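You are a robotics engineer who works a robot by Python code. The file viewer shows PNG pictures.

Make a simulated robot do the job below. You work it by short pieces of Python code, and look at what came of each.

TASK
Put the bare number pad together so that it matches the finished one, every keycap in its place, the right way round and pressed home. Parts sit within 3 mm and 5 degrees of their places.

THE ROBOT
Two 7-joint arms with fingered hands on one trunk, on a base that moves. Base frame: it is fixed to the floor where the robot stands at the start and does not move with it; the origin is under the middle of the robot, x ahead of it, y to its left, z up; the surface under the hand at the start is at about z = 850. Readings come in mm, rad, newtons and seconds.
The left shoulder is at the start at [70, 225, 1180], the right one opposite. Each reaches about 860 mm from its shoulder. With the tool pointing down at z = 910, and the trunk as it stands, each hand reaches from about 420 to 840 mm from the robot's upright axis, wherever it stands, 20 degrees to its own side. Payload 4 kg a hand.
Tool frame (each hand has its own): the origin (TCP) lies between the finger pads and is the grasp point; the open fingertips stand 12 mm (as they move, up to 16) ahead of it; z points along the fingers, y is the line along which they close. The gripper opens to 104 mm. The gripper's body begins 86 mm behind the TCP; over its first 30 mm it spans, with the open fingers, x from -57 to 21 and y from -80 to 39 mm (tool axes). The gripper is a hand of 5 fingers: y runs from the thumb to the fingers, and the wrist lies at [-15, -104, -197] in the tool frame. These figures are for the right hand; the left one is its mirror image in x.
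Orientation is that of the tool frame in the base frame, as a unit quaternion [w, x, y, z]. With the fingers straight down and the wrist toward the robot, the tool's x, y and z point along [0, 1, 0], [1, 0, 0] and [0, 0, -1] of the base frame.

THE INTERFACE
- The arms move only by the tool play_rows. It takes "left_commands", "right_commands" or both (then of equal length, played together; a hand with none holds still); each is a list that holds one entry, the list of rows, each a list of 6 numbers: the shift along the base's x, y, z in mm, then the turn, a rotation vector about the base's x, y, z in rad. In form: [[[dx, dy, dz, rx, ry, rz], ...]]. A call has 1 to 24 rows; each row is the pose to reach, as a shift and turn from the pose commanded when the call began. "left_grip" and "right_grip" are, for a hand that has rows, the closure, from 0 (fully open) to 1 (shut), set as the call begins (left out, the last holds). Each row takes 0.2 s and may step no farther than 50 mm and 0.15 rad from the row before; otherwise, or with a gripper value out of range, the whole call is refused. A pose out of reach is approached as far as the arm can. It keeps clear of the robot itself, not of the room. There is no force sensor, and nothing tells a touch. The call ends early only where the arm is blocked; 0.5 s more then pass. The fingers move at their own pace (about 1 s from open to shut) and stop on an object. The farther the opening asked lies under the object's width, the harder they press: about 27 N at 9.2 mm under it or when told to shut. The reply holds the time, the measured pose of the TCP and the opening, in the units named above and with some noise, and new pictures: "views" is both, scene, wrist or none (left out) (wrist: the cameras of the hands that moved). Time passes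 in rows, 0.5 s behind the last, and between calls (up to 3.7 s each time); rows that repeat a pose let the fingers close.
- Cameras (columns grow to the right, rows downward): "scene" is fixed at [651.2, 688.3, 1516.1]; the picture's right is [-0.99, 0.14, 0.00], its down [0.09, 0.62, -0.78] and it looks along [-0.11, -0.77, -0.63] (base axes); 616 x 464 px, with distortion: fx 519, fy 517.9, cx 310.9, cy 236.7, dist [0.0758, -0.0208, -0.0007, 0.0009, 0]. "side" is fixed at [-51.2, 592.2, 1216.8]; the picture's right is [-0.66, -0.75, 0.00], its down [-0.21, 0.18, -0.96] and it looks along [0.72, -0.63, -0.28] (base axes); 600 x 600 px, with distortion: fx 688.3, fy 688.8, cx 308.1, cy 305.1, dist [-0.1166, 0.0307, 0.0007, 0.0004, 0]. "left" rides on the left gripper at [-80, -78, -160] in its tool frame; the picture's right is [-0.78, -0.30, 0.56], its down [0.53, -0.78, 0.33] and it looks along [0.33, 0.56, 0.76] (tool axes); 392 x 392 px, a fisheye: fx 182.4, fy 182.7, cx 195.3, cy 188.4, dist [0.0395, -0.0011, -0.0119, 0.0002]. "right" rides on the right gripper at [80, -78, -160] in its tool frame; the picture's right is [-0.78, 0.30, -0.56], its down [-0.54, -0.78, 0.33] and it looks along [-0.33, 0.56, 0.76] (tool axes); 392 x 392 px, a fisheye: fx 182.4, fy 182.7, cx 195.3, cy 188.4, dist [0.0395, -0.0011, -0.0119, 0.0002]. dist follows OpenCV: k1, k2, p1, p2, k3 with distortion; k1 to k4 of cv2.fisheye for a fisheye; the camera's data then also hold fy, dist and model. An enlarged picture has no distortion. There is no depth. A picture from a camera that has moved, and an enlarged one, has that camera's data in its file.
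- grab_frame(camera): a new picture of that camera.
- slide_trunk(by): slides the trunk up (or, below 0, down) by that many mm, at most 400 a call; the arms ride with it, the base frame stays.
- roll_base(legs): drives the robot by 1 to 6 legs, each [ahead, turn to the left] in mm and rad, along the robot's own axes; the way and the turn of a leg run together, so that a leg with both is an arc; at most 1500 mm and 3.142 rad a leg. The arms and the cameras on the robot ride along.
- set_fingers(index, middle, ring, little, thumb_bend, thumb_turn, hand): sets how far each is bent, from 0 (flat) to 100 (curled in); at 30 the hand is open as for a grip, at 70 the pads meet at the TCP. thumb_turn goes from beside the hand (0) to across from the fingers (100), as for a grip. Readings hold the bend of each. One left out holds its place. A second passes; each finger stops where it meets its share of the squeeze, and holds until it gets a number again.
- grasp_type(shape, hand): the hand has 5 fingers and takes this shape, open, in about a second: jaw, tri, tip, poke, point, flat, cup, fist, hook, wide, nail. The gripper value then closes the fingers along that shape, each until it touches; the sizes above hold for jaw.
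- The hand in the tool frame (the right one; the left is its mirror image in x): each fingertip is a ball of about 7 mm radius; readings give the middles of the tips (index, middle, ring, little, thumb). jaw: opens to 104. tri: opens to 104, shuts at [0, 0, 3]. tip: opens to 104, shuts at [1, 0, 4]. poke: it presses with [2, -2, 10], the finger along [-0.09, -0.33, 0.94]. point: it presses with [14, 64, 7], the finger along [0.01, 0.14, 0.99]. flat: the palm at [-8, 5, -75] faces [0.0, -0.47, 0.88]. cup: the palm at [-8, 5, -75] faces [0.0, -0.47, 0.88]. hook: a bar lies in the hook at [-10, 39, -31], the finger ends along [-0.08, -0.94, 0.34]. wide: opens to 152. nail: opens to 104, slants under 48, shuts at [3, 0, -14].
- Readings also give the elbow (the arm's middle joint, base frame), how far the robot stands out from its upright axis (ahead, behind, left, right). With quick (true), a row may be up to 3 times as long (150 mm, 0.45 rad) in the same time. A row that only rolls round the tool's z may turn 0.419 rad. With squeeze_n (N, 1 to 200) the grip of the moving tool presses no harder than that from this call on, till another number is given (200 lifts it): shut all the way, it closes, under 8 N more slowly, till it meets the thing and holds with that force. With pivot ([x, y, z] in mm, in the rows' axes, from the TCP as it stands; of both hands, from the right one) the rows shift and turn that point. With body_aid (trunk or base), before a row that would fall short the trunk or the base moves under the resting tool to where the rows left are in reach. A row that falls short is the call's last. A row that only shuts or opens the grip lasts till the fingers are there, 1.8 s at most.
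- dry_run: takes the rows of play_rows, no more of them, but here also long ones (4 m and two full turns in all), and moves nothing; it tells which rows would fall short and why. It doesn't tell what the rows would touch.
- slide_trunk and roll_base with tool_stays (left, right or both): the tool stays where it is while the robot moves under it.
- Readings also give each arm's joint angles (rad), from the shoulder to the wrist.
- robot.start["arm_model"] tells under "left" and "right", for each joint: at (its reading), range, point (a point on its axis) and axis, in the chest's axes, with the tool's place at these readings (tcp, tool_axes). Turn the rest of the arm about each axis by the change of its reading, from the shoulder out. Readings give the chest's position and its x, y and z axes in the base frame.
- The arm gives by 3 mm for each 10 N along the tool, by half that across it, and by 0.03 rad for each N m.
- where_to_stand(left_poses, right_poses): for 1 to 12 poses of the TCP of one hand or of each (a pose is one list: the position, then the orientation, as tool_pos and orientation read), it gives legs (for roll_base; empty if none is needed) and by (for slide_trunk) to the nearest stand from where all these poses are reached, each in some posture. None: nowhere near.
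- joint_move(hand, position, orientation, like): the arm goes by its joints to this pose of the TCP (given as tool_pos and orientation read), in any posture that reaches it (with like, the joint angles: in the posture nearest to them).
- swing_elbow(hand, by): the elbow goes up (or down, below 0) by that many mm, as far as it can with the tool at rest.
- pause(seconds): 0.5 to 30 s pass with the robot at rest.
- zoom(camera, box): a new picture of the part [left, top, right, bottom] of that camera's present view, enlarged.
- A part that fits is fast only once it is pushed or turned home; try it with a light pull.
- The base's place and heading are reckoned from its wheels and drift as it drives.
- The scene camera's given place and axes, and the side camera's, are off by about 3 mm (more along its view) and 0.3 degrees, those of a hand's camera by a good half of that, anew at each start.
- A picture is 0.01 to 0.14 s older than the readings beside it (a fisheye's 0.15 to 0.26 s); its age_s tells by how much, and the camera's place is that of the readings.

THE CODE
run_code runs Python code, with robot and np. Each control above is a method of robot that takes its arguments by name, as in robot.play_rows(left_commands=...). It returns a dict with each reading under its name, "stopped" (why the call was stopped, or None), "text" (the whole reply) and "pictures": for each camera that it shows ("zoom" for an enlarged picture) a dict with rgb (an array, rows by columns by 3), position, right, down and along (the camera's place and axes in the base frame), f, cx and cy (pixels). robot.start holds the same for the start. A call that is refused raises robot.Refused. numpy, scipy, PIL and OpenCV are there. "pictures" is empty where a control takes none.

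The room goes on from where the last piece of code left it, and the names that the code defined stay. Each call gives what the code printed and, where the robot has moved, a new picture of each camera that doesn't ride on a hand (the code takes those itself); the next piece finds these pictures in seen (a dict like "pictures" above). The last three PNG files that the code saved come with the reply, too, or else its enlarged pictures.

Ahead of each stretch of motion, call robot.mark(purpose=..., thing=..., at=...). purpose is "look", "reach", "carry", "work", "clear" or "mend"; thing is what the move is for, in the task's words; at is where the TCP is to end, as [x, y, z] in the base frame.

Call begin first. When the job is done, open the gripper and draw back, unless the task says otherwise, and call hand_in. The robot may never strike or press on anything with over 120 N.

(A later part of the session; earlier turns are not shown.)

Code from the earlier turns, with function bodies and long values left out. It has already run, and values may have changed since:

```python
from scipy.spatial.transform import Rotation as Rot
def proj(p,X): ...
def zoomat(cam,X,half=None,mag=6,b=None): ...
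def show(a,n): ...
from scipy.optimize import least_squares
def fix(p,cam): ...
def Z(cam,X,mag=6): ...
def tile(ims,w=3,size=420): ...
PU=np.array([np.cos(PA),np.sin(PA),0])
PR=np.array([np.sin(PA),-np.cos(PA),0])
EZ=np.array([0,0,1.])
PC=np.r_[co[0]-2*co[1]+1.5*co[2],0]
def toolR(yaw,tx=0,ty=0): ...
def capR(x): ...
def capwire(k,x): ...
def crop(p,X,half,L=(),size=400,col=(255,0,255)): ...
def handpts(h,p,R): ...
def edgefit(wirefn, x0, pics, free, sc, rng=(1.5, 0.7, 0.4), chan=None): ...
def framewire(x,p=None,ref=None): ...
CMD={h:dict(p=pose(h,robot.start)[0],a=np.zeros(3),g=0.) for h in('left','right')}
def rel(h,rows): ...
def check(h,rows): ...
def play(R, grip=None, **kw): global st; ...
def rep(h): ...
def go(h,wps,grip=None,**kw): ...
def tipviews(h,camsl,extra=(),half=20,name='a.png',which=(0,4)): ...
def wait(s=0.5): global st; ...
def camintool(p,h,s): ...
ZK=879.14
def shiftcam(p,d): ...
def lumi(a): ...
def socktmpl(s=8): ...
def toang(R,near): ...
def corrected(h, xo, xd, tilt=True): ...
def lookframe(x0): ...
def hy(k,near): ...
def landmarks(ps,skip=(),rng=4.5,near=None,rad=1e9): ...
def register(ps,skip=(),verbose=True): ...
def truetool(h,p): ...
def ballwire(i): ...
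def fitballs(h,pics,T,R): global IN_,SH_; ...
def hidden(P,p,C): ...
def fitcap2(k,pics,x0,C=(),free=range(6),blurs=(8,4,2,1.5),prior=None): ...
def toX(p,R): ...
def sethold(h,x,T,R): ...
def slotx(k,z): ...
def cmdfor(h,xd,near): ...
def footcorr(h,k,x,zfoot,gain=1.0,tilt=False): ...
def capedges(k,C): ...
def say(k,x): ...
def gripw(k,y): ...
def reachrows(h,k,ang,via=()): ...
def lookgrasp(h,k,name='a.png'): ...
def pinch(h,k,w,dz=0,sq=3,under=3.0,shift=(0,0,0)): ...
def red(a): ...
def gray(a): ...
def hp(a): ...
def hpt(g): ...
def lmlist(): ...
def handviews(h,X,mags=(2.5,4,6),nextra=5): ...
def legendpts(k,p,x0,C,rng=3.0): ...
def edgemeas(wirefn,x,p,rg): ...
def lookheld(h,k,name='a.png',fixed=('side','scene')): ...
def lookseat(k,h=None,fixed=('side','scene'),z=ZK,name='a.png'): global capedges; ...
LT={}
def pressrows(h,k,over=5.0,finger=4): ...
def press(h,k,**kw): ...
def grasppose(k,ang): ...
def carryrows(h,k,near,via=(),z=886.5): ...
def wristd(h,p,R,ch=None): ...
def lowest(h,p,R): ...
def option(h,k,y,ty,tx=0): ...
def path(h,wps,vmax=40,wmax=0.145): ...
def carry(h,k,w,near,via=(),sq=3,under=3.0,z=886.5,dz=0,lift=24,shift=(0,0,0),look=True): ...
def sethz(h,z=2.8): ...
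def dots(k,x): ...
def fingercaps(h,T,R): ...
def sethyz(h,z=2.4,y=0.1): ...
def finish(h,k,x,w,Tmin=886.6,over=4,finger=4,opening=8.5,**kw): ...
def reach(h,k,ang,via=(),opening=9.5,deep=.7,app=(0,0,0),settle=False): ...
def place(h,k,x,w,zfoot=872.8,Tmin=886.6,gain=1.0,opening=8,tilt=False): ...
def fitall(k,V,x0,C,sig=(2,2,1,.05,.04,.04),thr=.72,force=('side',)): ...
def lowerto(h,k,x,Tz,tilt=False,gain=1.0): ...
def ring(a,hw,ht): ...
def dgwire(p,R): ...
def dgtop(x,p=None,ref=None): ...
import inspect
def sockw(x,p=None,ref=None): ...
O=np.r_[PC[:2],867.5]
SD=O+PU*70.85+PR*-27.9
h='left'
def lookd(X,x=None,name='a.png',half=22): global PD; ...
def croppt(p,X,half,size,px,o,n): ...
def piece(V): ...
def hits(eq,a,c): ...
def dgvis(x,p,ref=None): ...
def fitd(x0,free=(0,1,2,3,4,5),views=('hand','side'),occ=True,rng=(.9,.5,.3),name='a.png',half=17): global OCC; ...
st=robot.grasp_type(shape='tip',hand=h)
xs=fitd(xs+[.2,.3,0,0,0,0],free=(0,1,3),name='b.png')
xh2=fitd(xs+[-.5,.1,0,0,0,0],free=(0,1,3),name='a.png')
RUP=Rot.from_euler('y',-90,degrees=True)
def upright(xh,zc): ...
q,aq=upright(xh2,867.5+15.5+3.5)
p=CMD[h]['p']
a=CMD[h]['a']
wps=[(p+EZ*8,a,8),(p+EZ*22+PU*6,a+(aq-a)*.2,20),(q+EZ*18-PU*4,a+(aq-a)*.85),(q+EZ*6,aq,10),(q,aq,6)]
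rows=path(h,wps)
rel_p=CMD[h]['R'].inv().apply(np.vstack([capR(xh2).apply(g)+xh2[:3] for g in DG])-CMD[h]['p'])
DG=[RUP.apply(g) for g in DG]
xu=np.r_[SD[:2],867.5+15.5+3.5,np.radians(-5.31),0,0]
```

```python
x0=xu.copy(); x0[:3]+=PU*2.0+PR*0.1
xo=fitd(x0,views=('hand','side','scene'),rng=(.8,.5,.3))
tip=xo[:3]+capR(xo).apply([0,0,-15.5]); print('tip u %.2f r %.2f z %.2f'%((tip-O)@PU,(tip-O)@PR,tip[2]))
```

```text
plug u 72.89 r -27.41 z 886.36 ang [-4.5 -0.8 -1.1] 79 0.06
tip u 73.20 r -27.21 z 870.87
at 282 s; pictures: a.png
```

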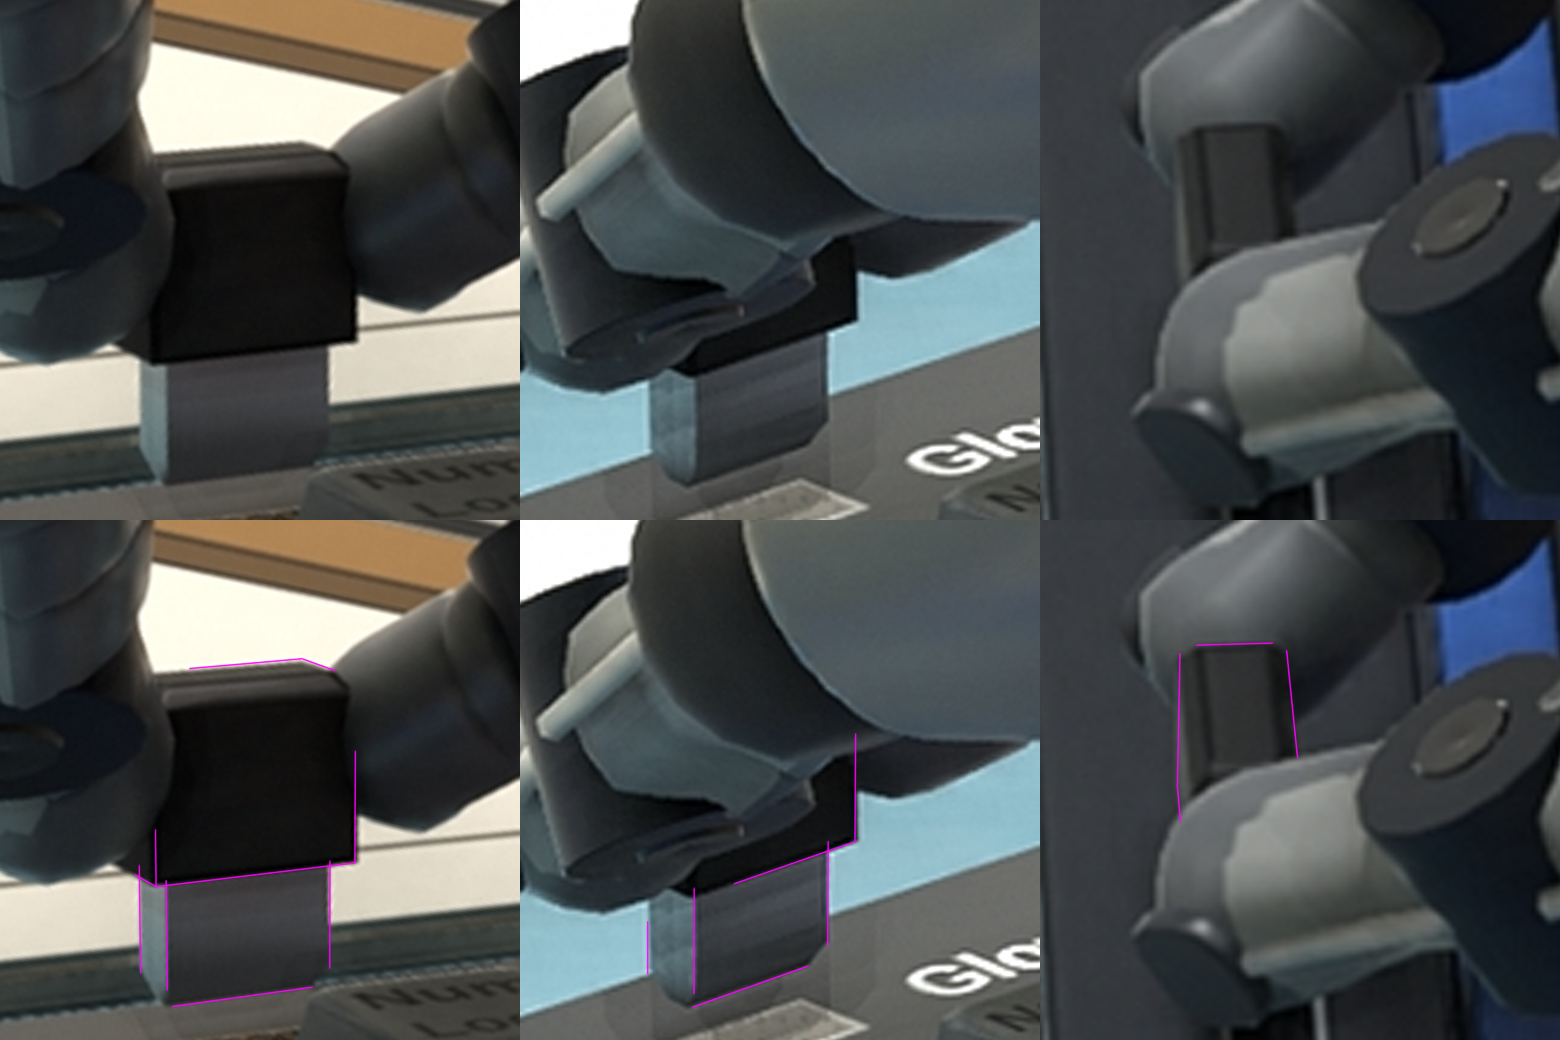

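```python
xd=np.r_[SD[:2],867.5+15.5+0.8,np.radians(-5.31),0,0]
q,aq=corrected(h,xo,xd); print(q-CMD[h]['p'],aq)
go(h,[(q+EZ*1.5,aq,3),(q,aq)]); wait(); rep(h)
T,R,B=lookd(xd[:3]-EZ*6,xd,half=22,name='b.png')
xo=fitd(xd,views=('hand','side','scene'),rng=(.8,.5,.3))
tip=xo[:3]+capR(xo).apply([0,0,-15.5]); print('tip u %.2f r %.2f z %.2f'%((tip-O)@PU,(tip-O)@PR,tip[2]))
```

```text
[-1.91078468  0.68299699 -2.47304494] [-96.0611997   -0.71298287  50.87454468]
left t 282.9 [539.8 -56.4 887.5] err [ 0.6  0.1 -0.3] [-0.35 -0.27 -0.02] w 10.8 idx [-0.9 12.5  3.6] th [ -0.5 -13.6   2.9]
left t 283.4 [539.9 -56.3 887.5] err [ 0.7  0.2 -0.3] [-0.35 -0.27 -0.02] w 10.8 idx [-0.9 12.5  3.6] th [ -0.5 -13.6   2.9]
NO landmarks
true TCP [538.15 -53.79 888.2 ] off [-1.08  2.73  0.35] rot [-0.42 -0.33  0.04]
plug u 70.83 r -27.66 z 882.97 ang [-5.4  0.6  1.5] 67 0.06
tip u 70.42 r -27.78 z 867.48
at 283 s; pictures: scene, side, b.png, a.png
```

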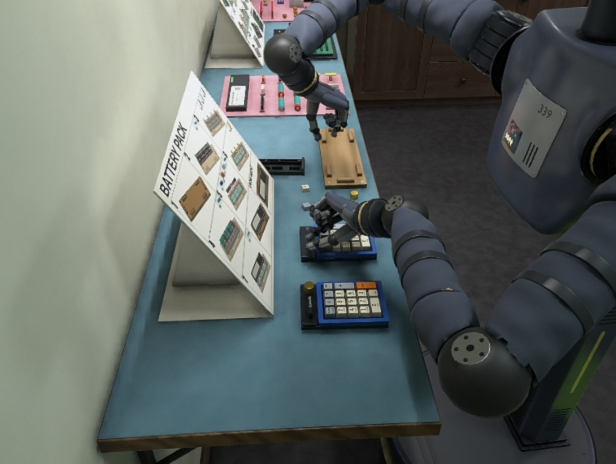

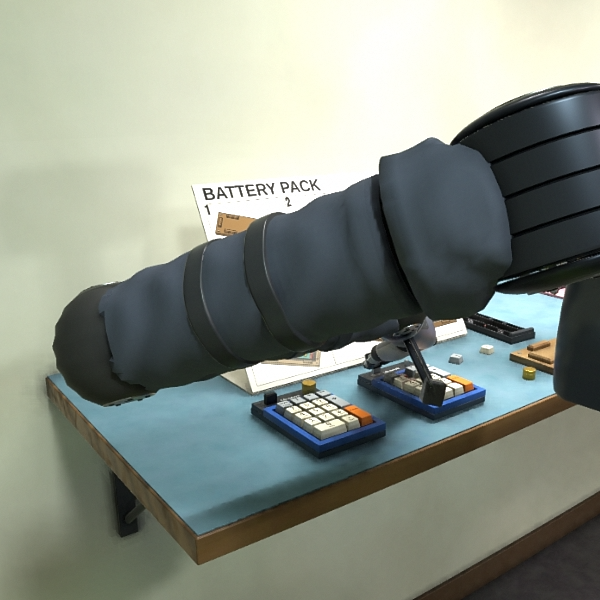

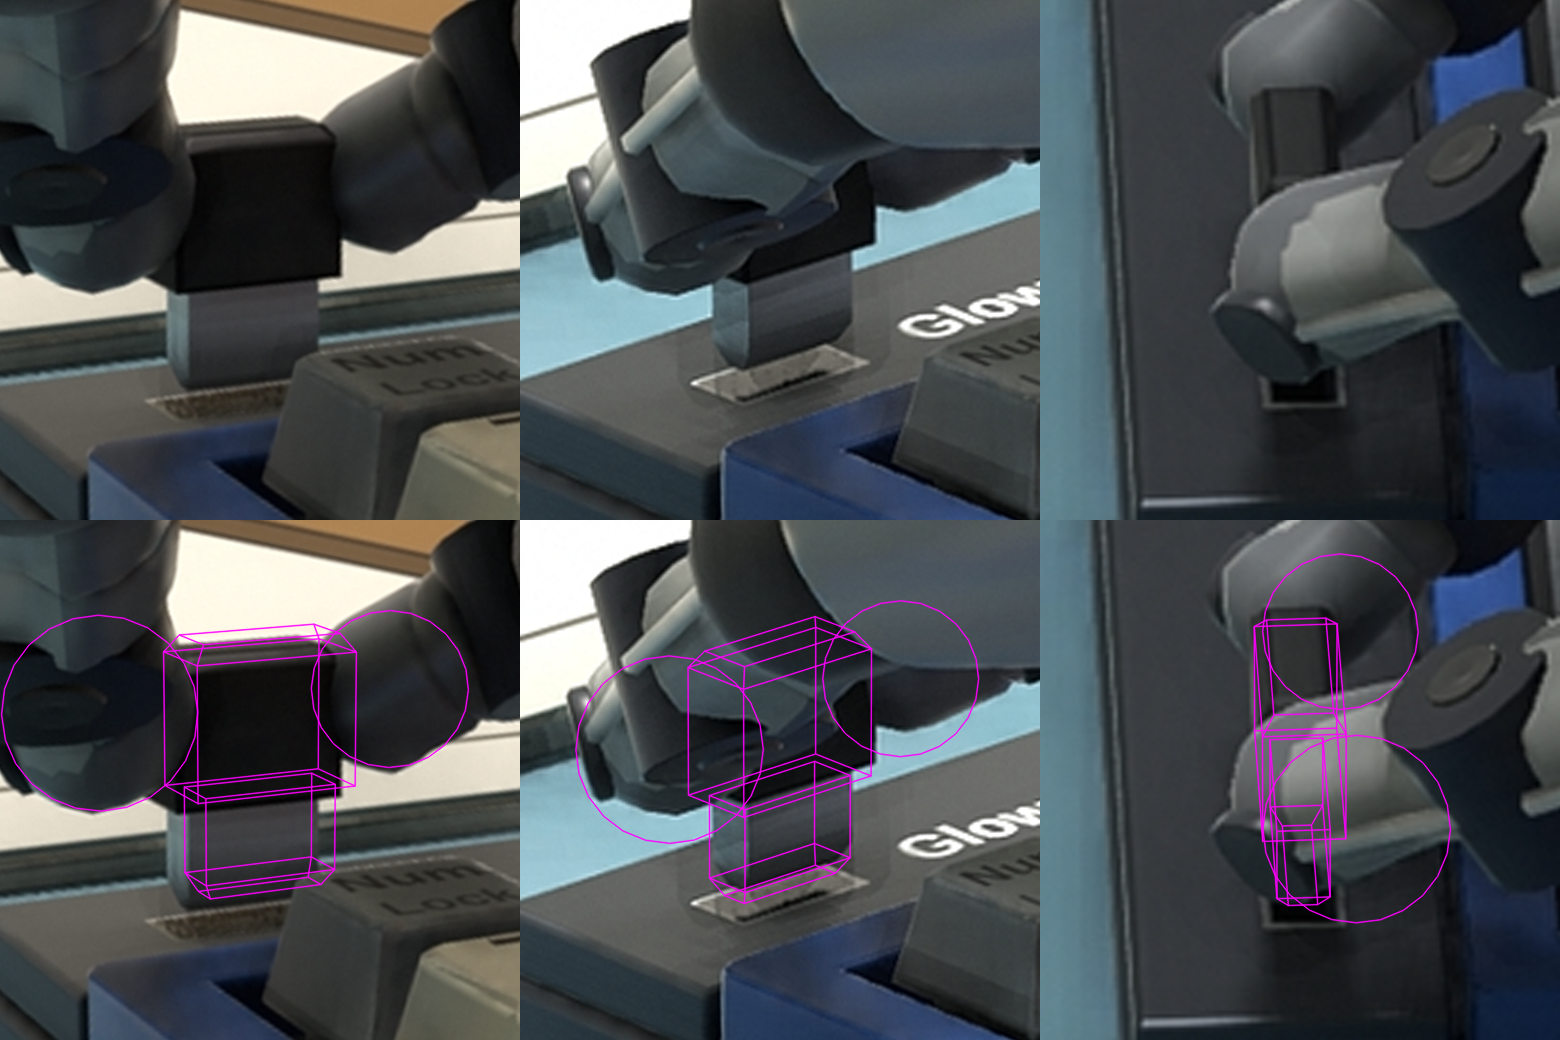

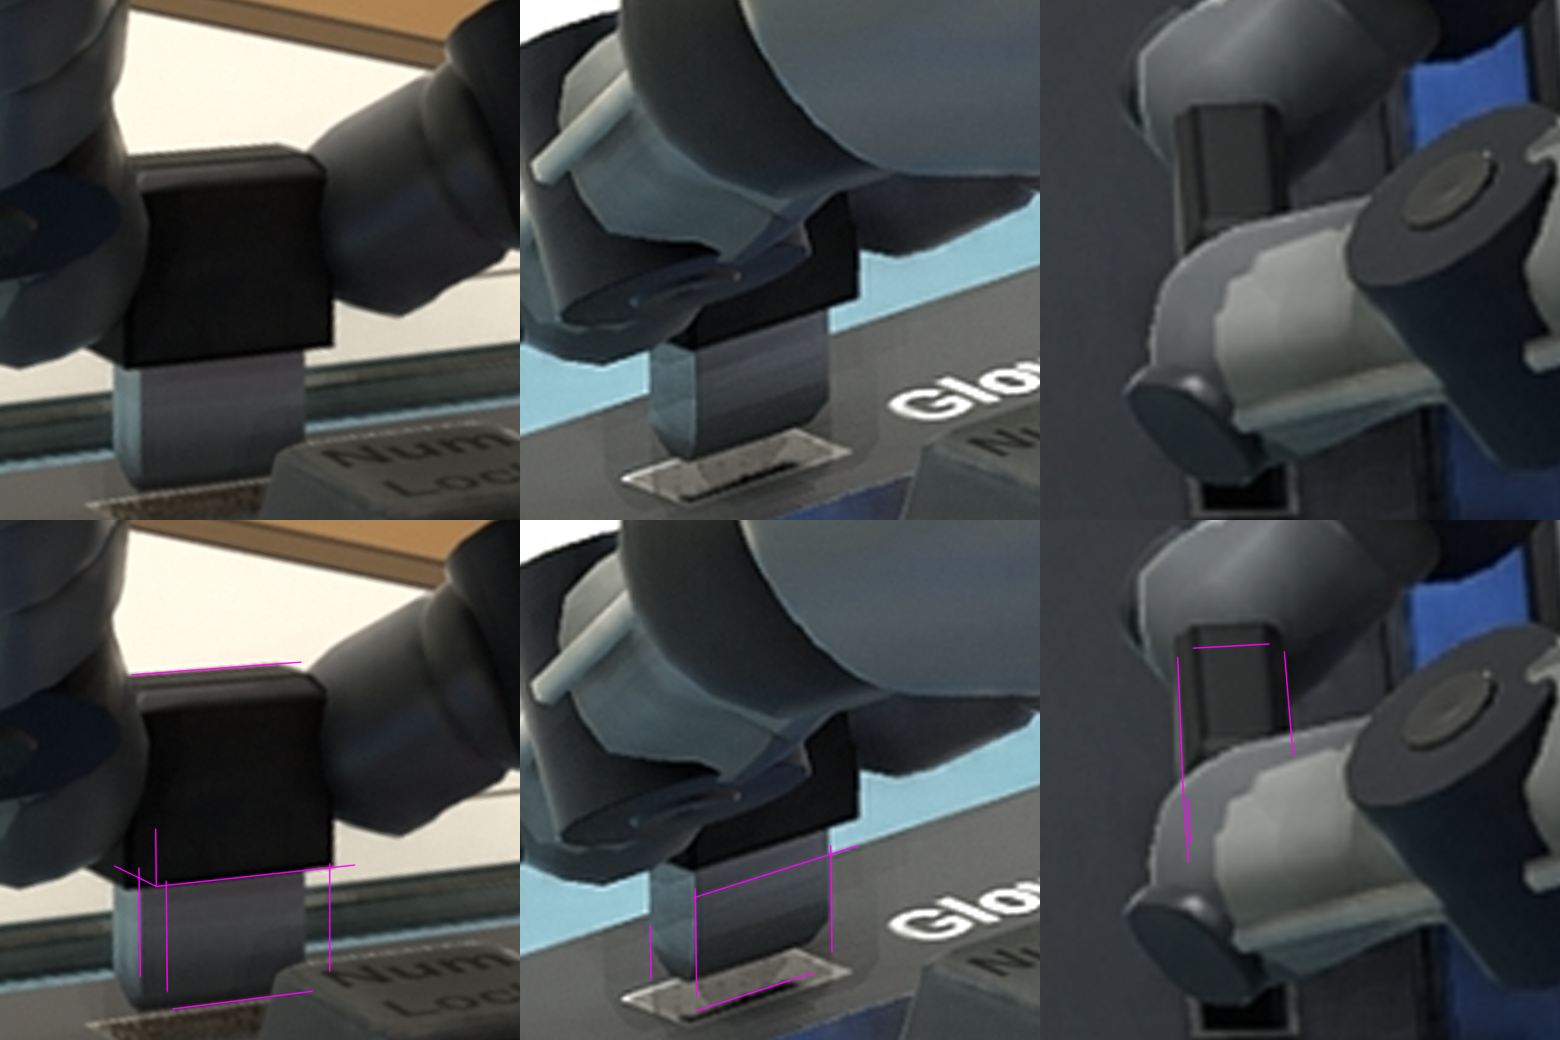

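```python
LT[h]=(CMD[h]['p']+[0.3,0.3,1.2],CMD[h]['R'])
xo=fitd(xd+[0,-.3,1.2,0,0,0],views=('side','scene'),rng=(.6,.4,.3))
tip=xo[:3]+capR(xo).apply([0,0,-15.5]); print('tip u %.2f r %.2f z %.2f'%((tip-O)@PU,(tip-O)@PR,tip[2]))
```

```text
plug u 71.13 r -27.25 z 884.69 ang [-4.9  0.2 -0.5] 43 0.04
tip u 71.27 r -27.32 z 869.19
at 283 s; pictures: a.png
```

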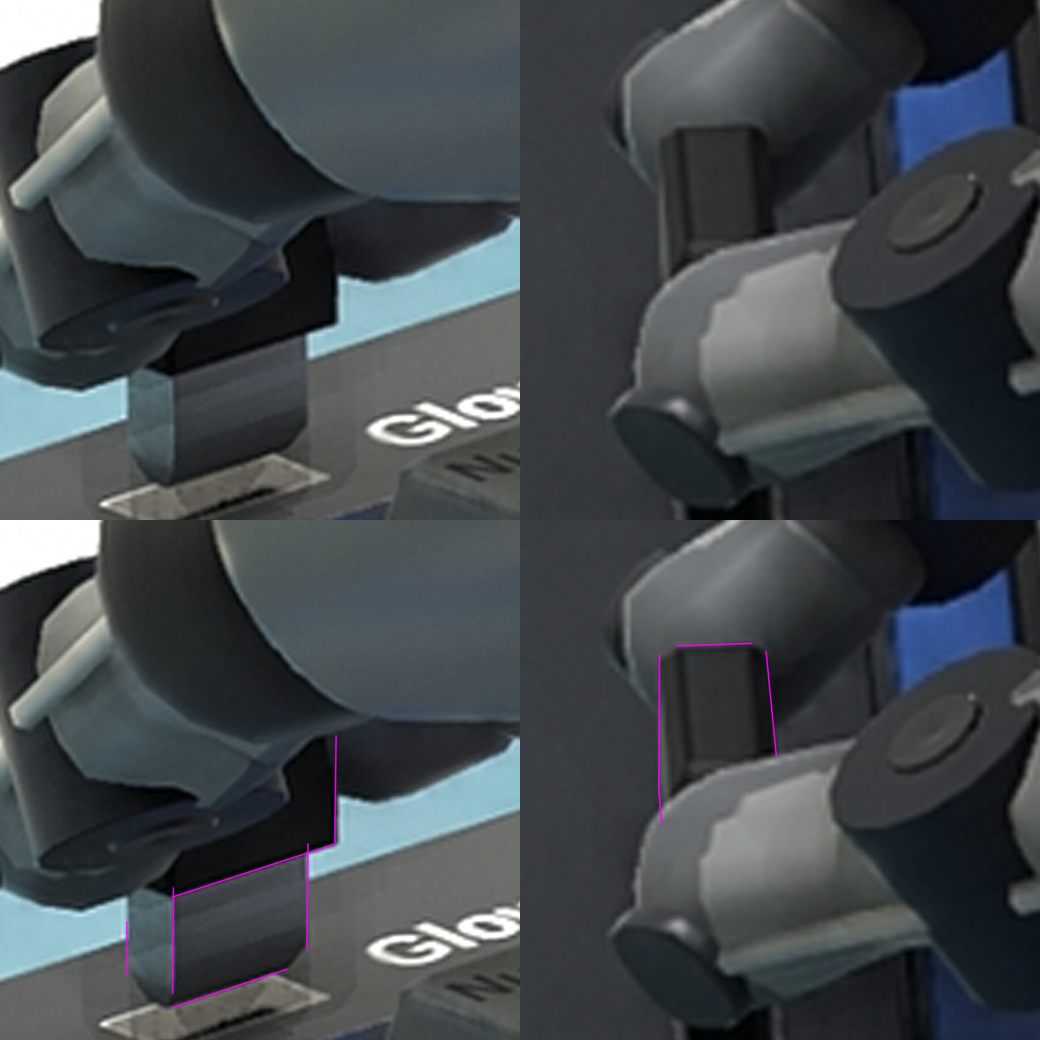

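```python
p=CMD[h]['p']-PU*0.35-PR*0.5
go(h,[(p-EZ*1.2,None),(p-EZ*8.5,None,2.5)])
x0=np.r_[SD[:2],xo[2]-8.5,np.radians(-5.31),0,0]
PD={c:Z(c,x0[:3],6) for c in('side','scene')}; LT[h]=(CMD[h]['p']+[0.3,0.3,1.2],CMD[h]['R'])
show(tile([crop(PD[c],x0[:3],22,L,520) for L in((),dgwire(x0[:3],capR(x0))) for c in('side','scene')],2,520),'a.png')
```

```text
left t 284.5 [539.1 -55.3 879.6] err [0.2 0.7 0.3] [-0.35 -0.27 -0.02] w 10.6 idx [-1.  11.1  3.7] th [ -0.4 -13.4   3.5]
at 285 s; pictures: scene, side, a.png
```

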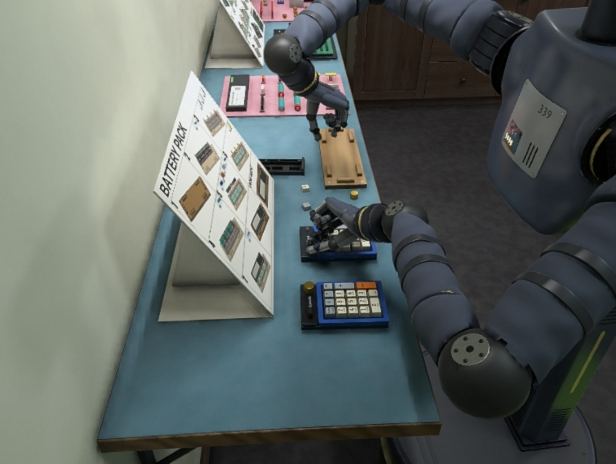

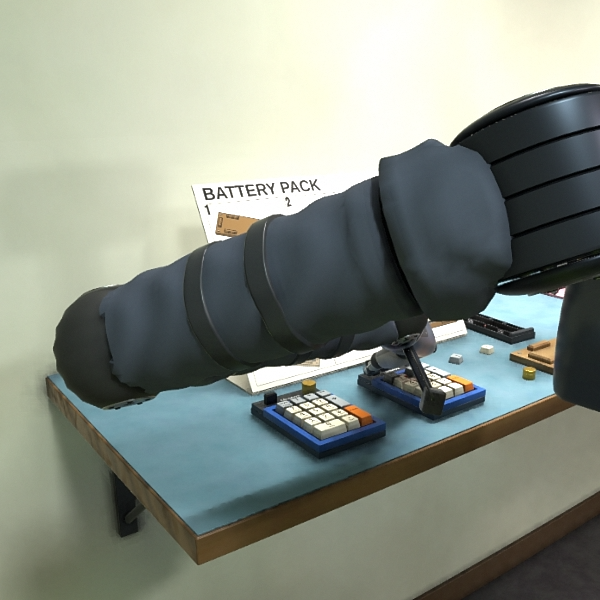

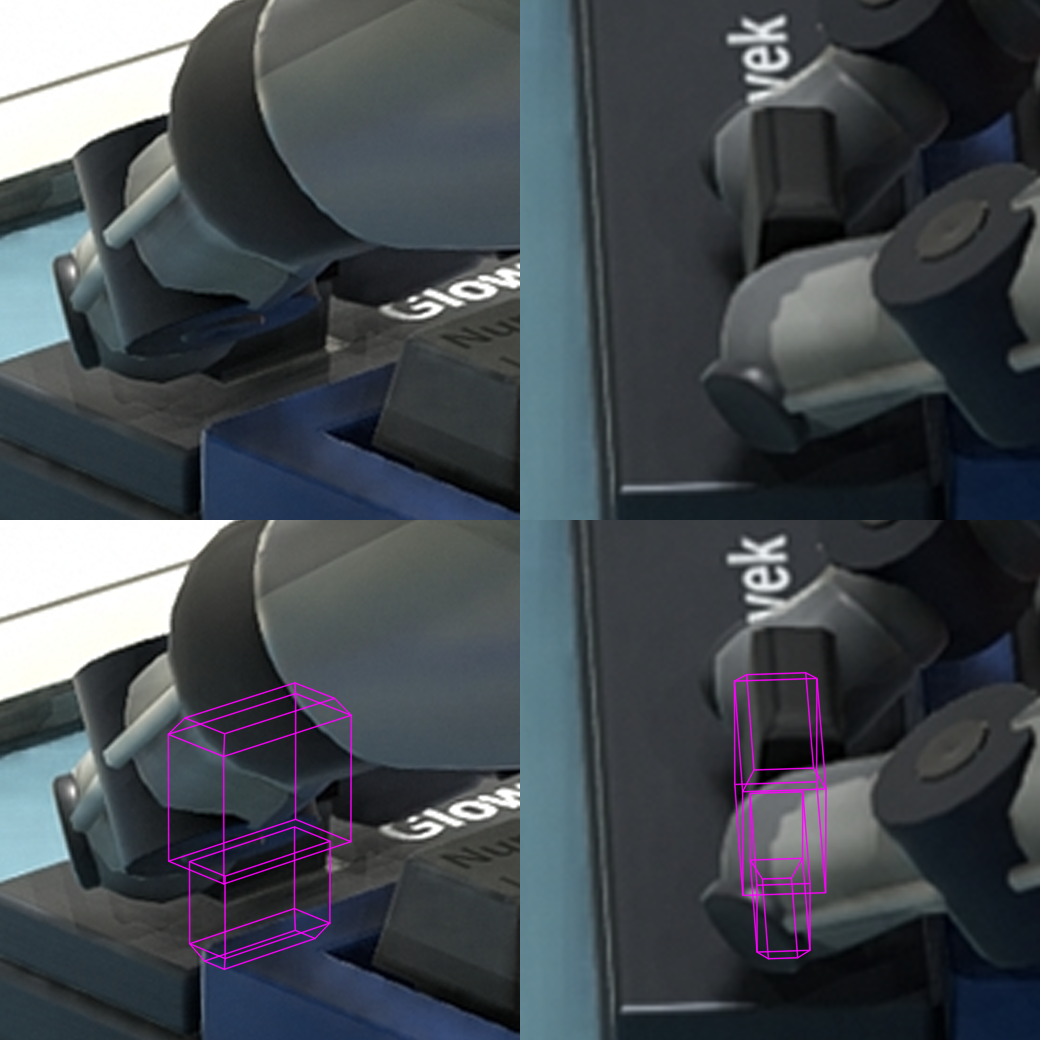

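```python
wait(); rep(h)
x0=np.r_[SD[:2],881.3,np.radians(-5.31),0,np.radians(-4)]; x0[:3]-=PU*1.1
T,R,B=lookd(x0[:3]-EZ*6,x0,half=20)
```

```text
left t 285.0 [539.1 -55.5 879.7] err [0.2 0.5 0.4] [-0.35 -0.27 -0.02] w 11.0 idx [-0.4 10.   4.7] th [ -1.7 -11.7   2.4]
NO landmarks
true TCP [539.09 -53.01 878.52] off [ 0.16  2.98 -0.83] rot [-0.3  -0.41 -0.03]
at 285 s; pictures: scene, side, a.png
```

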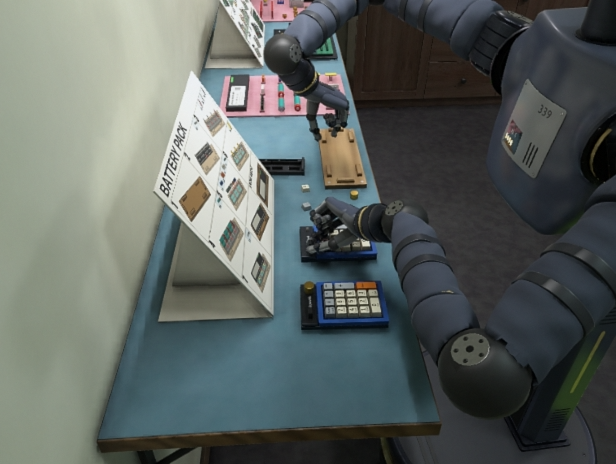

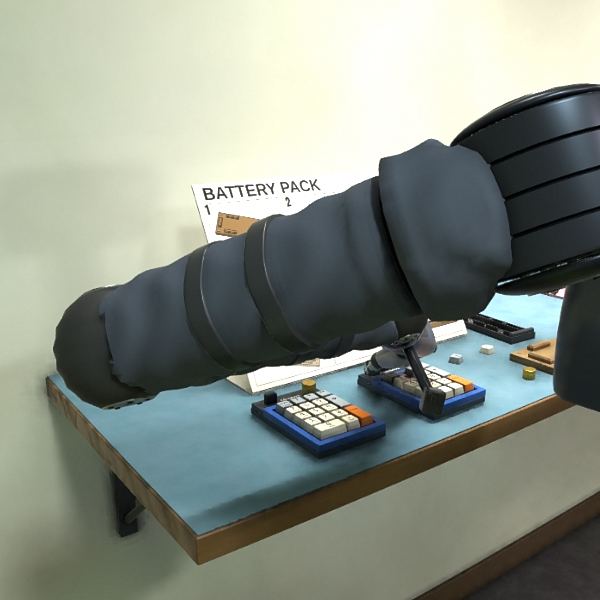

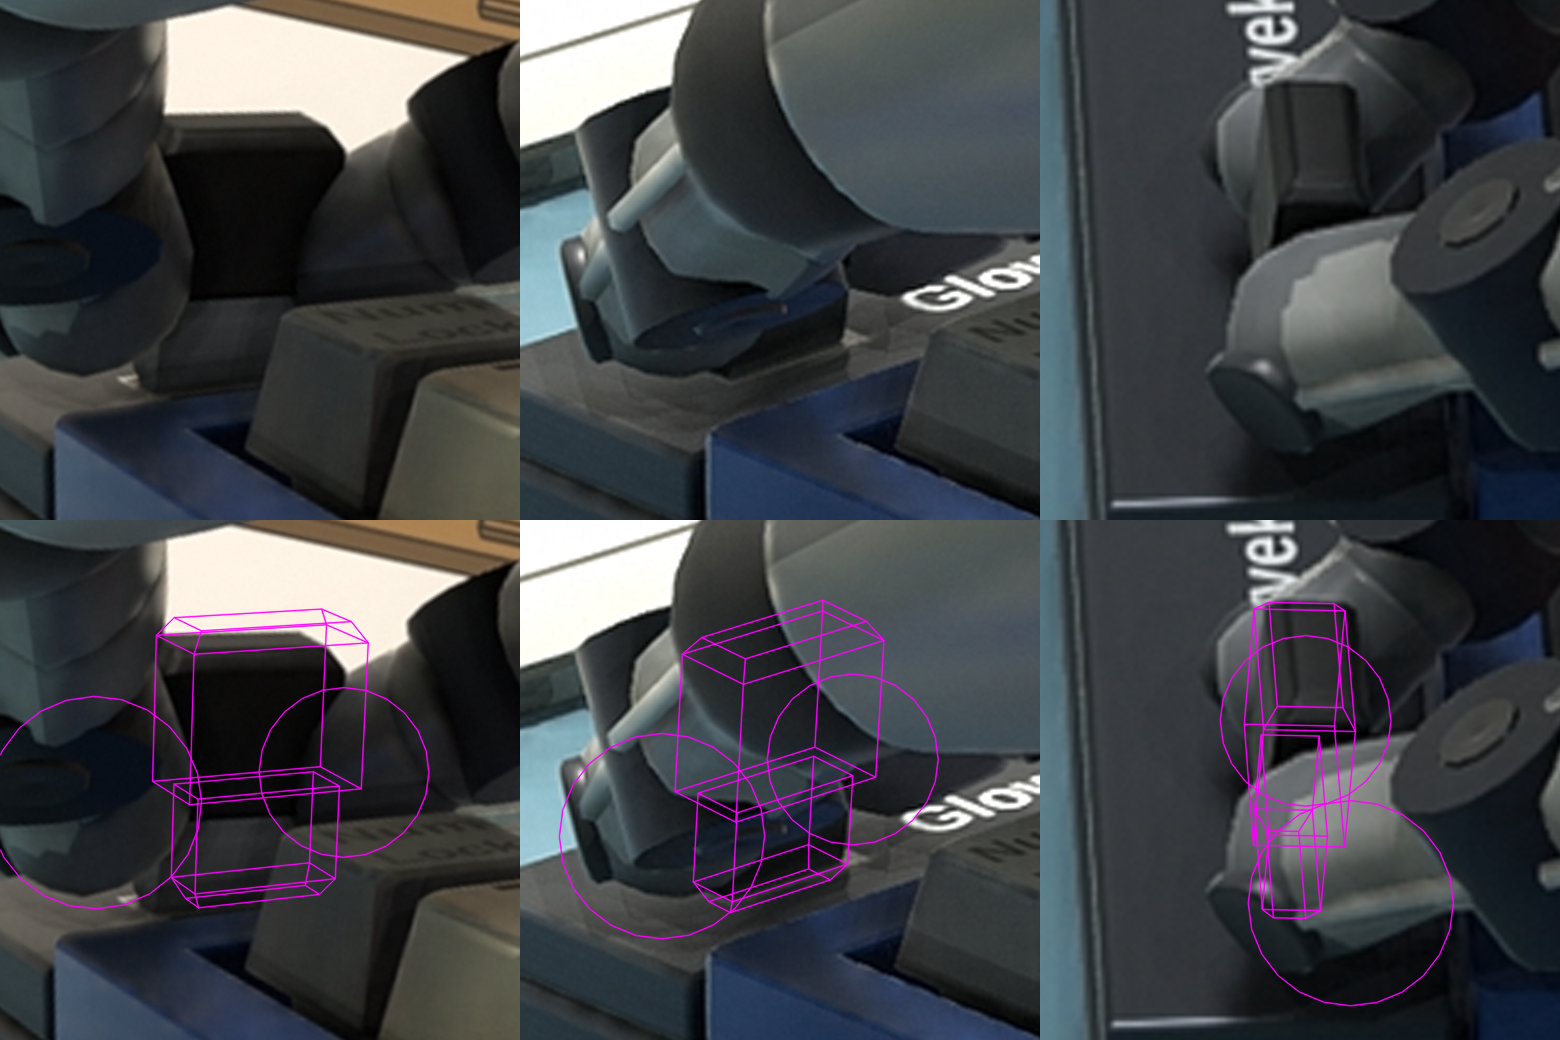

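```python
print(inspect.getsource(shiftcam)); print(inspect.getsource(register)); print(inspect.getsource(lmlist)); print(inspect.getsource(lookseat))
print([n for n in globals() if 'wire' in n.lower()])
Xc=SD+EZ*8
show(tile([crop(PD['hand'][2],Xc,18,(),780),crop(PD['side'],Xc,18,(),780),crop(PD['scene'],Xc,18,(),780),crop(PD['hand'][0],Xc,60,(),780)],2,780),'a.png')
```

```text
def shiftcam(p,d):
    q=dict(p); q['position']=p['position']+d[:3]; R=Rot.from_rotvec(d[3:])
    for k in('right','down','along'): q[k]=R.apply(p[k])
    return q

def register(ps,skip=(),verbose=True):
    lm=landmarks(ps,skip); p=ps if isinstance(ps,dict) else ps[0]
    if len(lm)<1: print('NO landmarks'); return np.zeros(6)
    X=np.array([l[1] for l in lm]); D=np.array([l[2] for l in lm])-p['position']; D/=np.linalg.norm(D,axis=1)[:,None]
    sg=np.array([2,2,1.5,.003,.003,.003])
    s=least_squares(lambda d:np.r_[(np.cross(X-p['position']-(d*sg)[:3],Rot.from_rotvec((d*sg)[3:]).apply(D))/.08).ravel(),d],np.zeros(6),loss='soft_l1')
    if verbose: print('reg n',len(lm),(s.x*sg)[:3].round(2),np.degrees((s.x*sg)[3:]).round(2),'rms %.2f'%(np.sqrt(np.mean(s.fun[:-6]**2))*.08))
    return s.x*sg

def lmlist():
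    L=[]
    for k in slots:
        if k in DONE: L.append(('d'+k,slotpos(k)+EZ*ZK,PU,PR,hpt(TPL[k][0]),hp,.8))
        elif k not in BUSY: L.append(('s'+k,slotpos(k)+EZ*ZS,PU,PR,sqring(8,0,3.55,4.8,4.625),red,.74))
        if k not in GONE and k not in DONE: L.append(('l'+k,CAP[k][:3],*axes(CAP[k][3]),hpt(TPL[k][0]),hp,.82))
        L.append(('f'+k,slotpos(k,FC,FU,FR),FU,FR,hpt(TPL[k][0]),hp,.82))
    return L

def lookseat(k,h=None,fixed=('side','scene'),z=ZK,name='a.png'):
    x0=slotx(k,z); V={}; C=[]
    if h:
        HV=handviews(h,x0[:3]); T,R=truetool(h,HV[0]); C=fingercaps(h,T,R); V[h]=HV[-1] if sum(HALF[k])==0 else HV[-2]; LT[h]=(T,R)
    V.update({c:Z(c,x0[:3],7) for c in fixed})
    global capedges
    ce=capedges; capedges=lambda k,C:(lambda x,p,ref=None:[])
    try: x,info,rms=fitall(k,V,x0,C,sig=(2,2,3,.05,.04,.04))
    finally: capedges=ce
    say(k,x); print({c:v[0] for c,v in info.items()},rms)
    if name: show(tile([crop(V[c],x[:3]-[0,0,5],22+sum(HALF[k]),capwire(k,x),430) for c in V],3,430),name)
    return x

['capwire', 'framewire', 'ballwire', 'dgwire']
at 285 s; pictures: a.png
```

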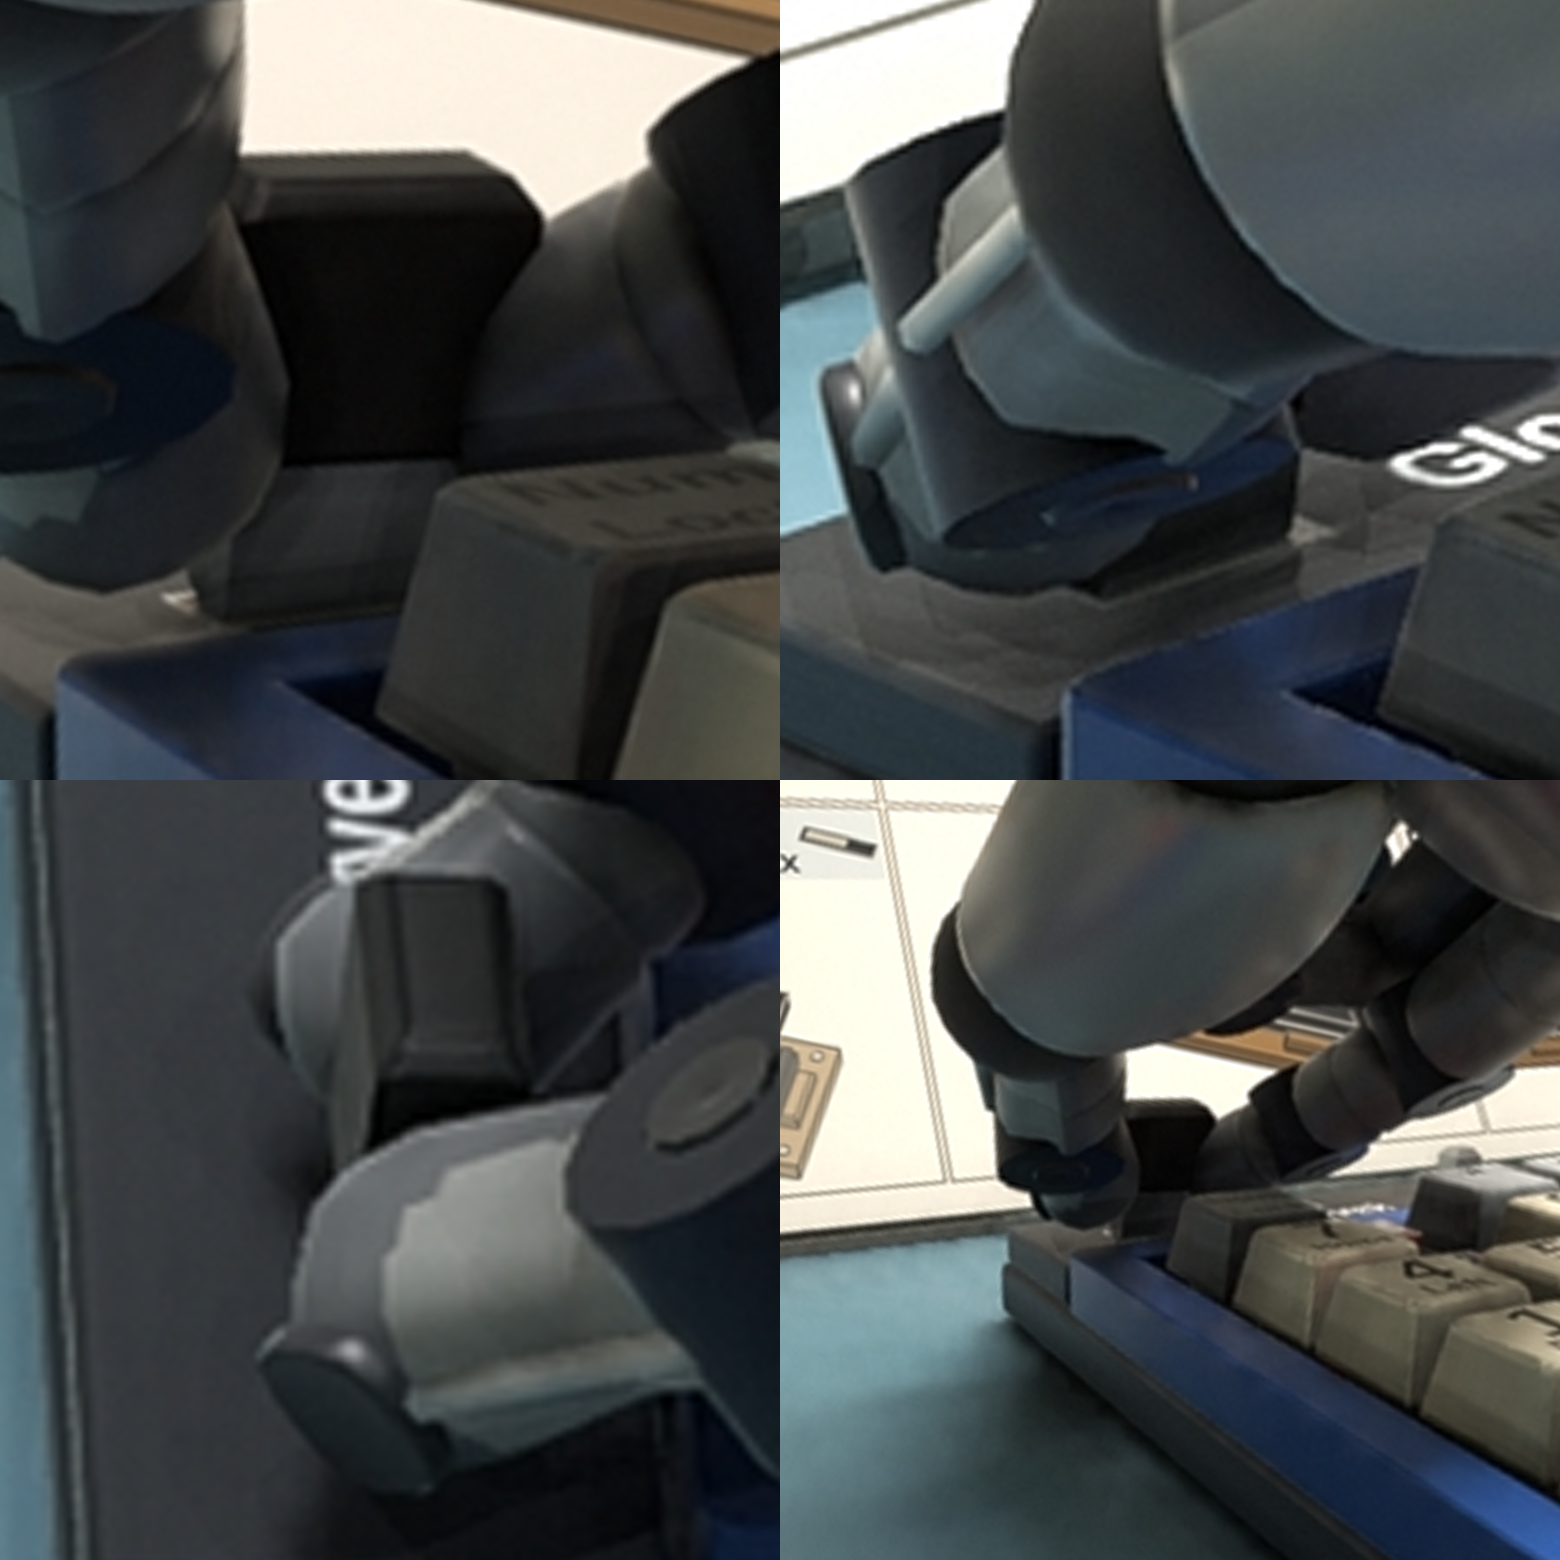

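```python
def recam(p,T,R):
    T0,R0_=truetool(h,p); dR=R*R0_.inv(); q=dict(p); q['position']=T+dR.apply(p['position']-T0)
    for k in('right','down','along'): q[k]=dR.apply(p[k])
    return q
Rt=Rot.from_rotvec(np.radians([-.41,-.25,0]))*CMD[h]['R']; Tt=CMD[h]['p']+[.25,.35,1.2]
hv=recam(PD['hand'][2],Tt,Rt)
FX=np.r_[PC[:2]+PU[:2]*-0.07+PR[:2]*0.28,870.2,np.radians(-5.31),0,0]
Ls=framewire(FX)+capwire('Num',slotx('Num',ZK))+capwire('7',slotx('7',ZK))+sockw(np.r_[SD,np.radians(-5.31),3.4,7.3])
show(tile([crop(hv,Xc,22,Ls,900)],1,900),'a.png')
```

```text
at 285 s; pictures: a.png
```

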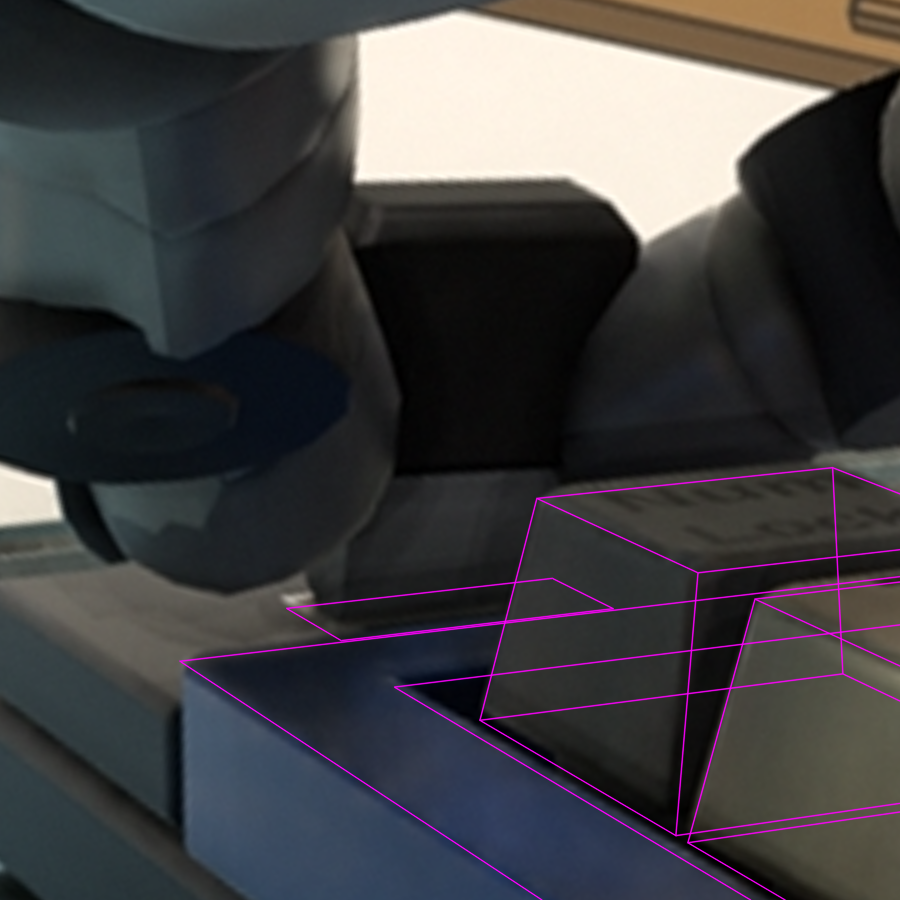

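```python
def cropcam(p,X,half,size):
    d=np.linalg.norm(X-p['position']); al=(X-p['position'])/d
    rt=np.cross(al,EZ); rt/=np.linalg.norm(rt); upv=np.cross(rt,al); s=size/(2*half)
    return dict(position=p['position'],along=al,right=rt,down=-upv,f=s*d,cx=half*s-.5,cy=half*s-.5)
qh=cropcam(hv,Xc,22,900); qs=cropcam(PD['scene'],Xc,18,780)
# upright plug frame: x=+u, y=left, z=up
pts=[(qh,(2.5,-6.25,6.5),(568,180)),(qh,(-2.5,-6.25,6.5),(608,201)),(qh,(-3.5,-7.25,5),(640,243)),
     (qs,(2.5,-6.25,6.5),(397,97)),(qs,(-2.5,-6.25,6.5),(500,97)),(qs,(2.5,6.25,6.5),(408,267)),(qs,(-2.5,6.25,6.5),(512,267)),(qs,(3.5,7.25,5),(383,297)),(qs,(-3.5,7.25,5),(527,297))]
lns=[(qh,(-3.5,7,-6.5),(-3.5,-7,-6.5),[(397,474),(560,468)]),(qh,(-3.5,7,5),(-3.5,-7,5),[(370,247),(620,238)]),(qh,(2.5,7,6.5),(2.5,-7,6.5),[(360,184)])]
def res(x):
    R=capR(x); o=[]
    for q_,a,uv in pts: o+=list(proj(q_,R.apply(a)+x[:3])-uv)
    for q_,a,b,U in lns:
        A,Bb=proj(q_,R.apply(a)+x[:3]),proj(q_,R.apply(b)+x[:3]); n=np.array([-(Bb-A)[1],(Bb-A)[0]]); n/=np.linalg.norm(n)
        o+=[(np.array(u)-A)@n for u in U]
    return np.array(o)
s=least_squares(res,x0,x_scale=[1,1,1,.05,.05,.05]); xo=s.x; print(s.fun.round(0))
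tip=xo[:3]+capR(xo).apply([0,0,-15.5]); print('body u %.2f r %.2f z %.2f'%((xo[:3]-O)@PU,(xo[:3]-O)@PR,xo[2]),np.degrees(xo[3:]).round(1),'tip u %.2f r %.2f z %.2f'%((tip-O)@PU,(tip-O)@PR,tip[2]))
L=dgwire(xo[:3],capR(xo))+sockw(np.r_[SD,np.radians(-5.31),2.65,6.45])
show(tile([crop(p,Xc,18,L,600) for p in(hv,PD['side'],PD['scene'])],3,600),'a.png')
ft=np.array(st[h+'_fingertips']); print([capR(xo).inv().apply(Rt.apply(ft[i])+Tt-xo[:3]).round(1) for i in(0,4)])
```

```text
[-4.  1.  0.  2. -6. -5. -2. -5.  3. -1. -4. -9.  1. -5. -3. -0.  6.  6.
 -8. -5.  2. -0. -2.]
body u 68.42 r -28.56 z 882.02 [-6.4  1.8 -4.5] tip u 69.58 r -29.15 z 866.58
[array([  0.7, -10.3,  -4.2]), array([-2. , 11.4, -4.8])]
at 285 s; pictures: a.png
```

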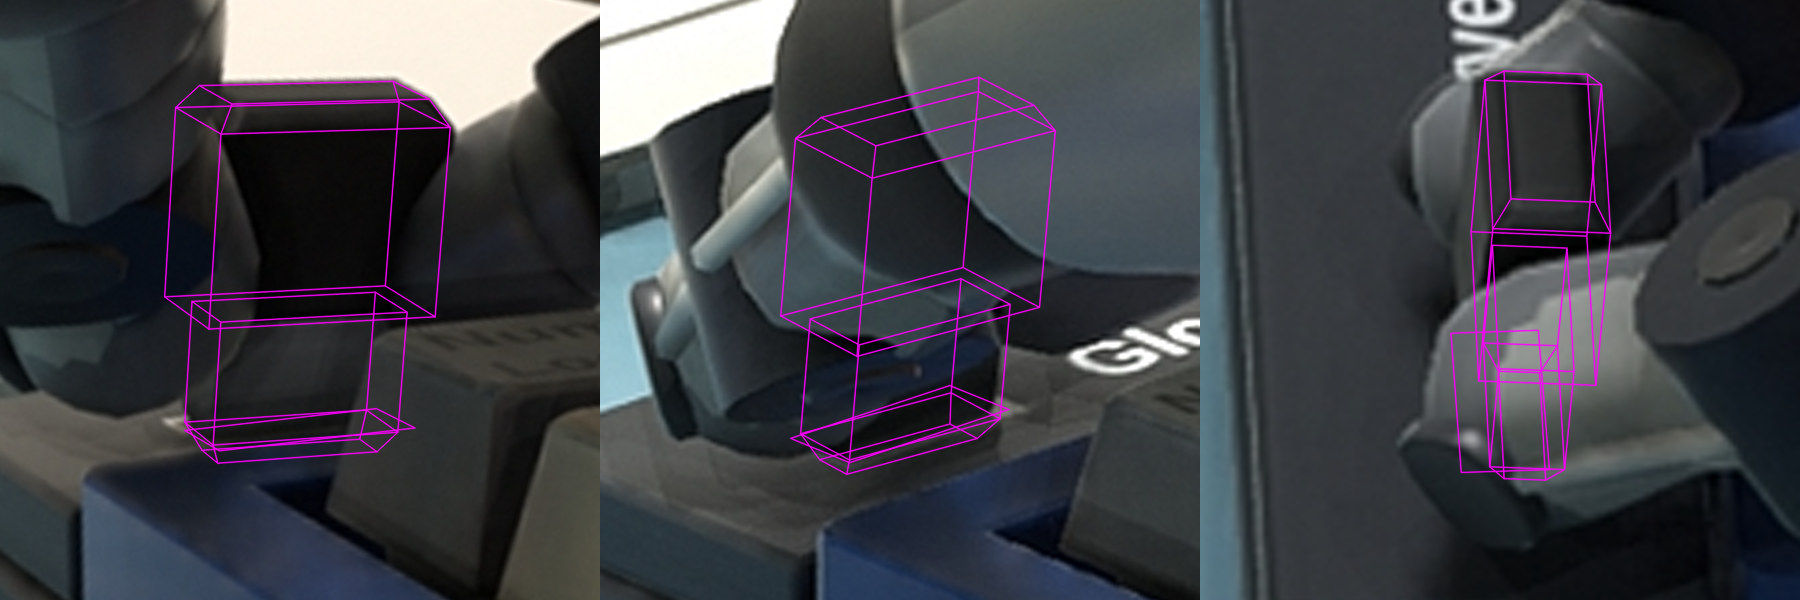

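```python
def bright(im,g=0.55):
    a=im.astype(np.float32)/255; a=a**g; lo,hi=np.percentile(a,[1,99]); return (np.clip((a-lo)/(hi-lo),0,1)*255).astype(np.uint8)
Xm=SD+EZ*2
b=robot.grab_frame(camera='left')['pictures']['left']
hs=[recam(fix(zoomat('left',Xm,mag=7,b=b),'left'),Tt,Rt) for i in range(1)]
ss=[Z('side',Xm,8) for i in range(4)]
ims=[bright(crop(hs[0],Xm,11,(),780)),bright(np.mean([crop(p,Xm,11,(),780) for p in ss],0).astype(np.uint8))]
pr=fix(zoomat('right',Xm,mag=7),'right'); ims.append(bright(crop(pr,Xm+EZ*6,25,(),780)))
ims.append(crop(ss[0],Xm,11,sockw(np.r_[SD,np.radians(-5.31),2.65,6.45])+sockw(np.r_[SD,np.radians(-5.31),3.4,7.3]),780))
show(tile(ims,2,780),'a.png')
```

```text
at 285 s; pictures: a.png
```

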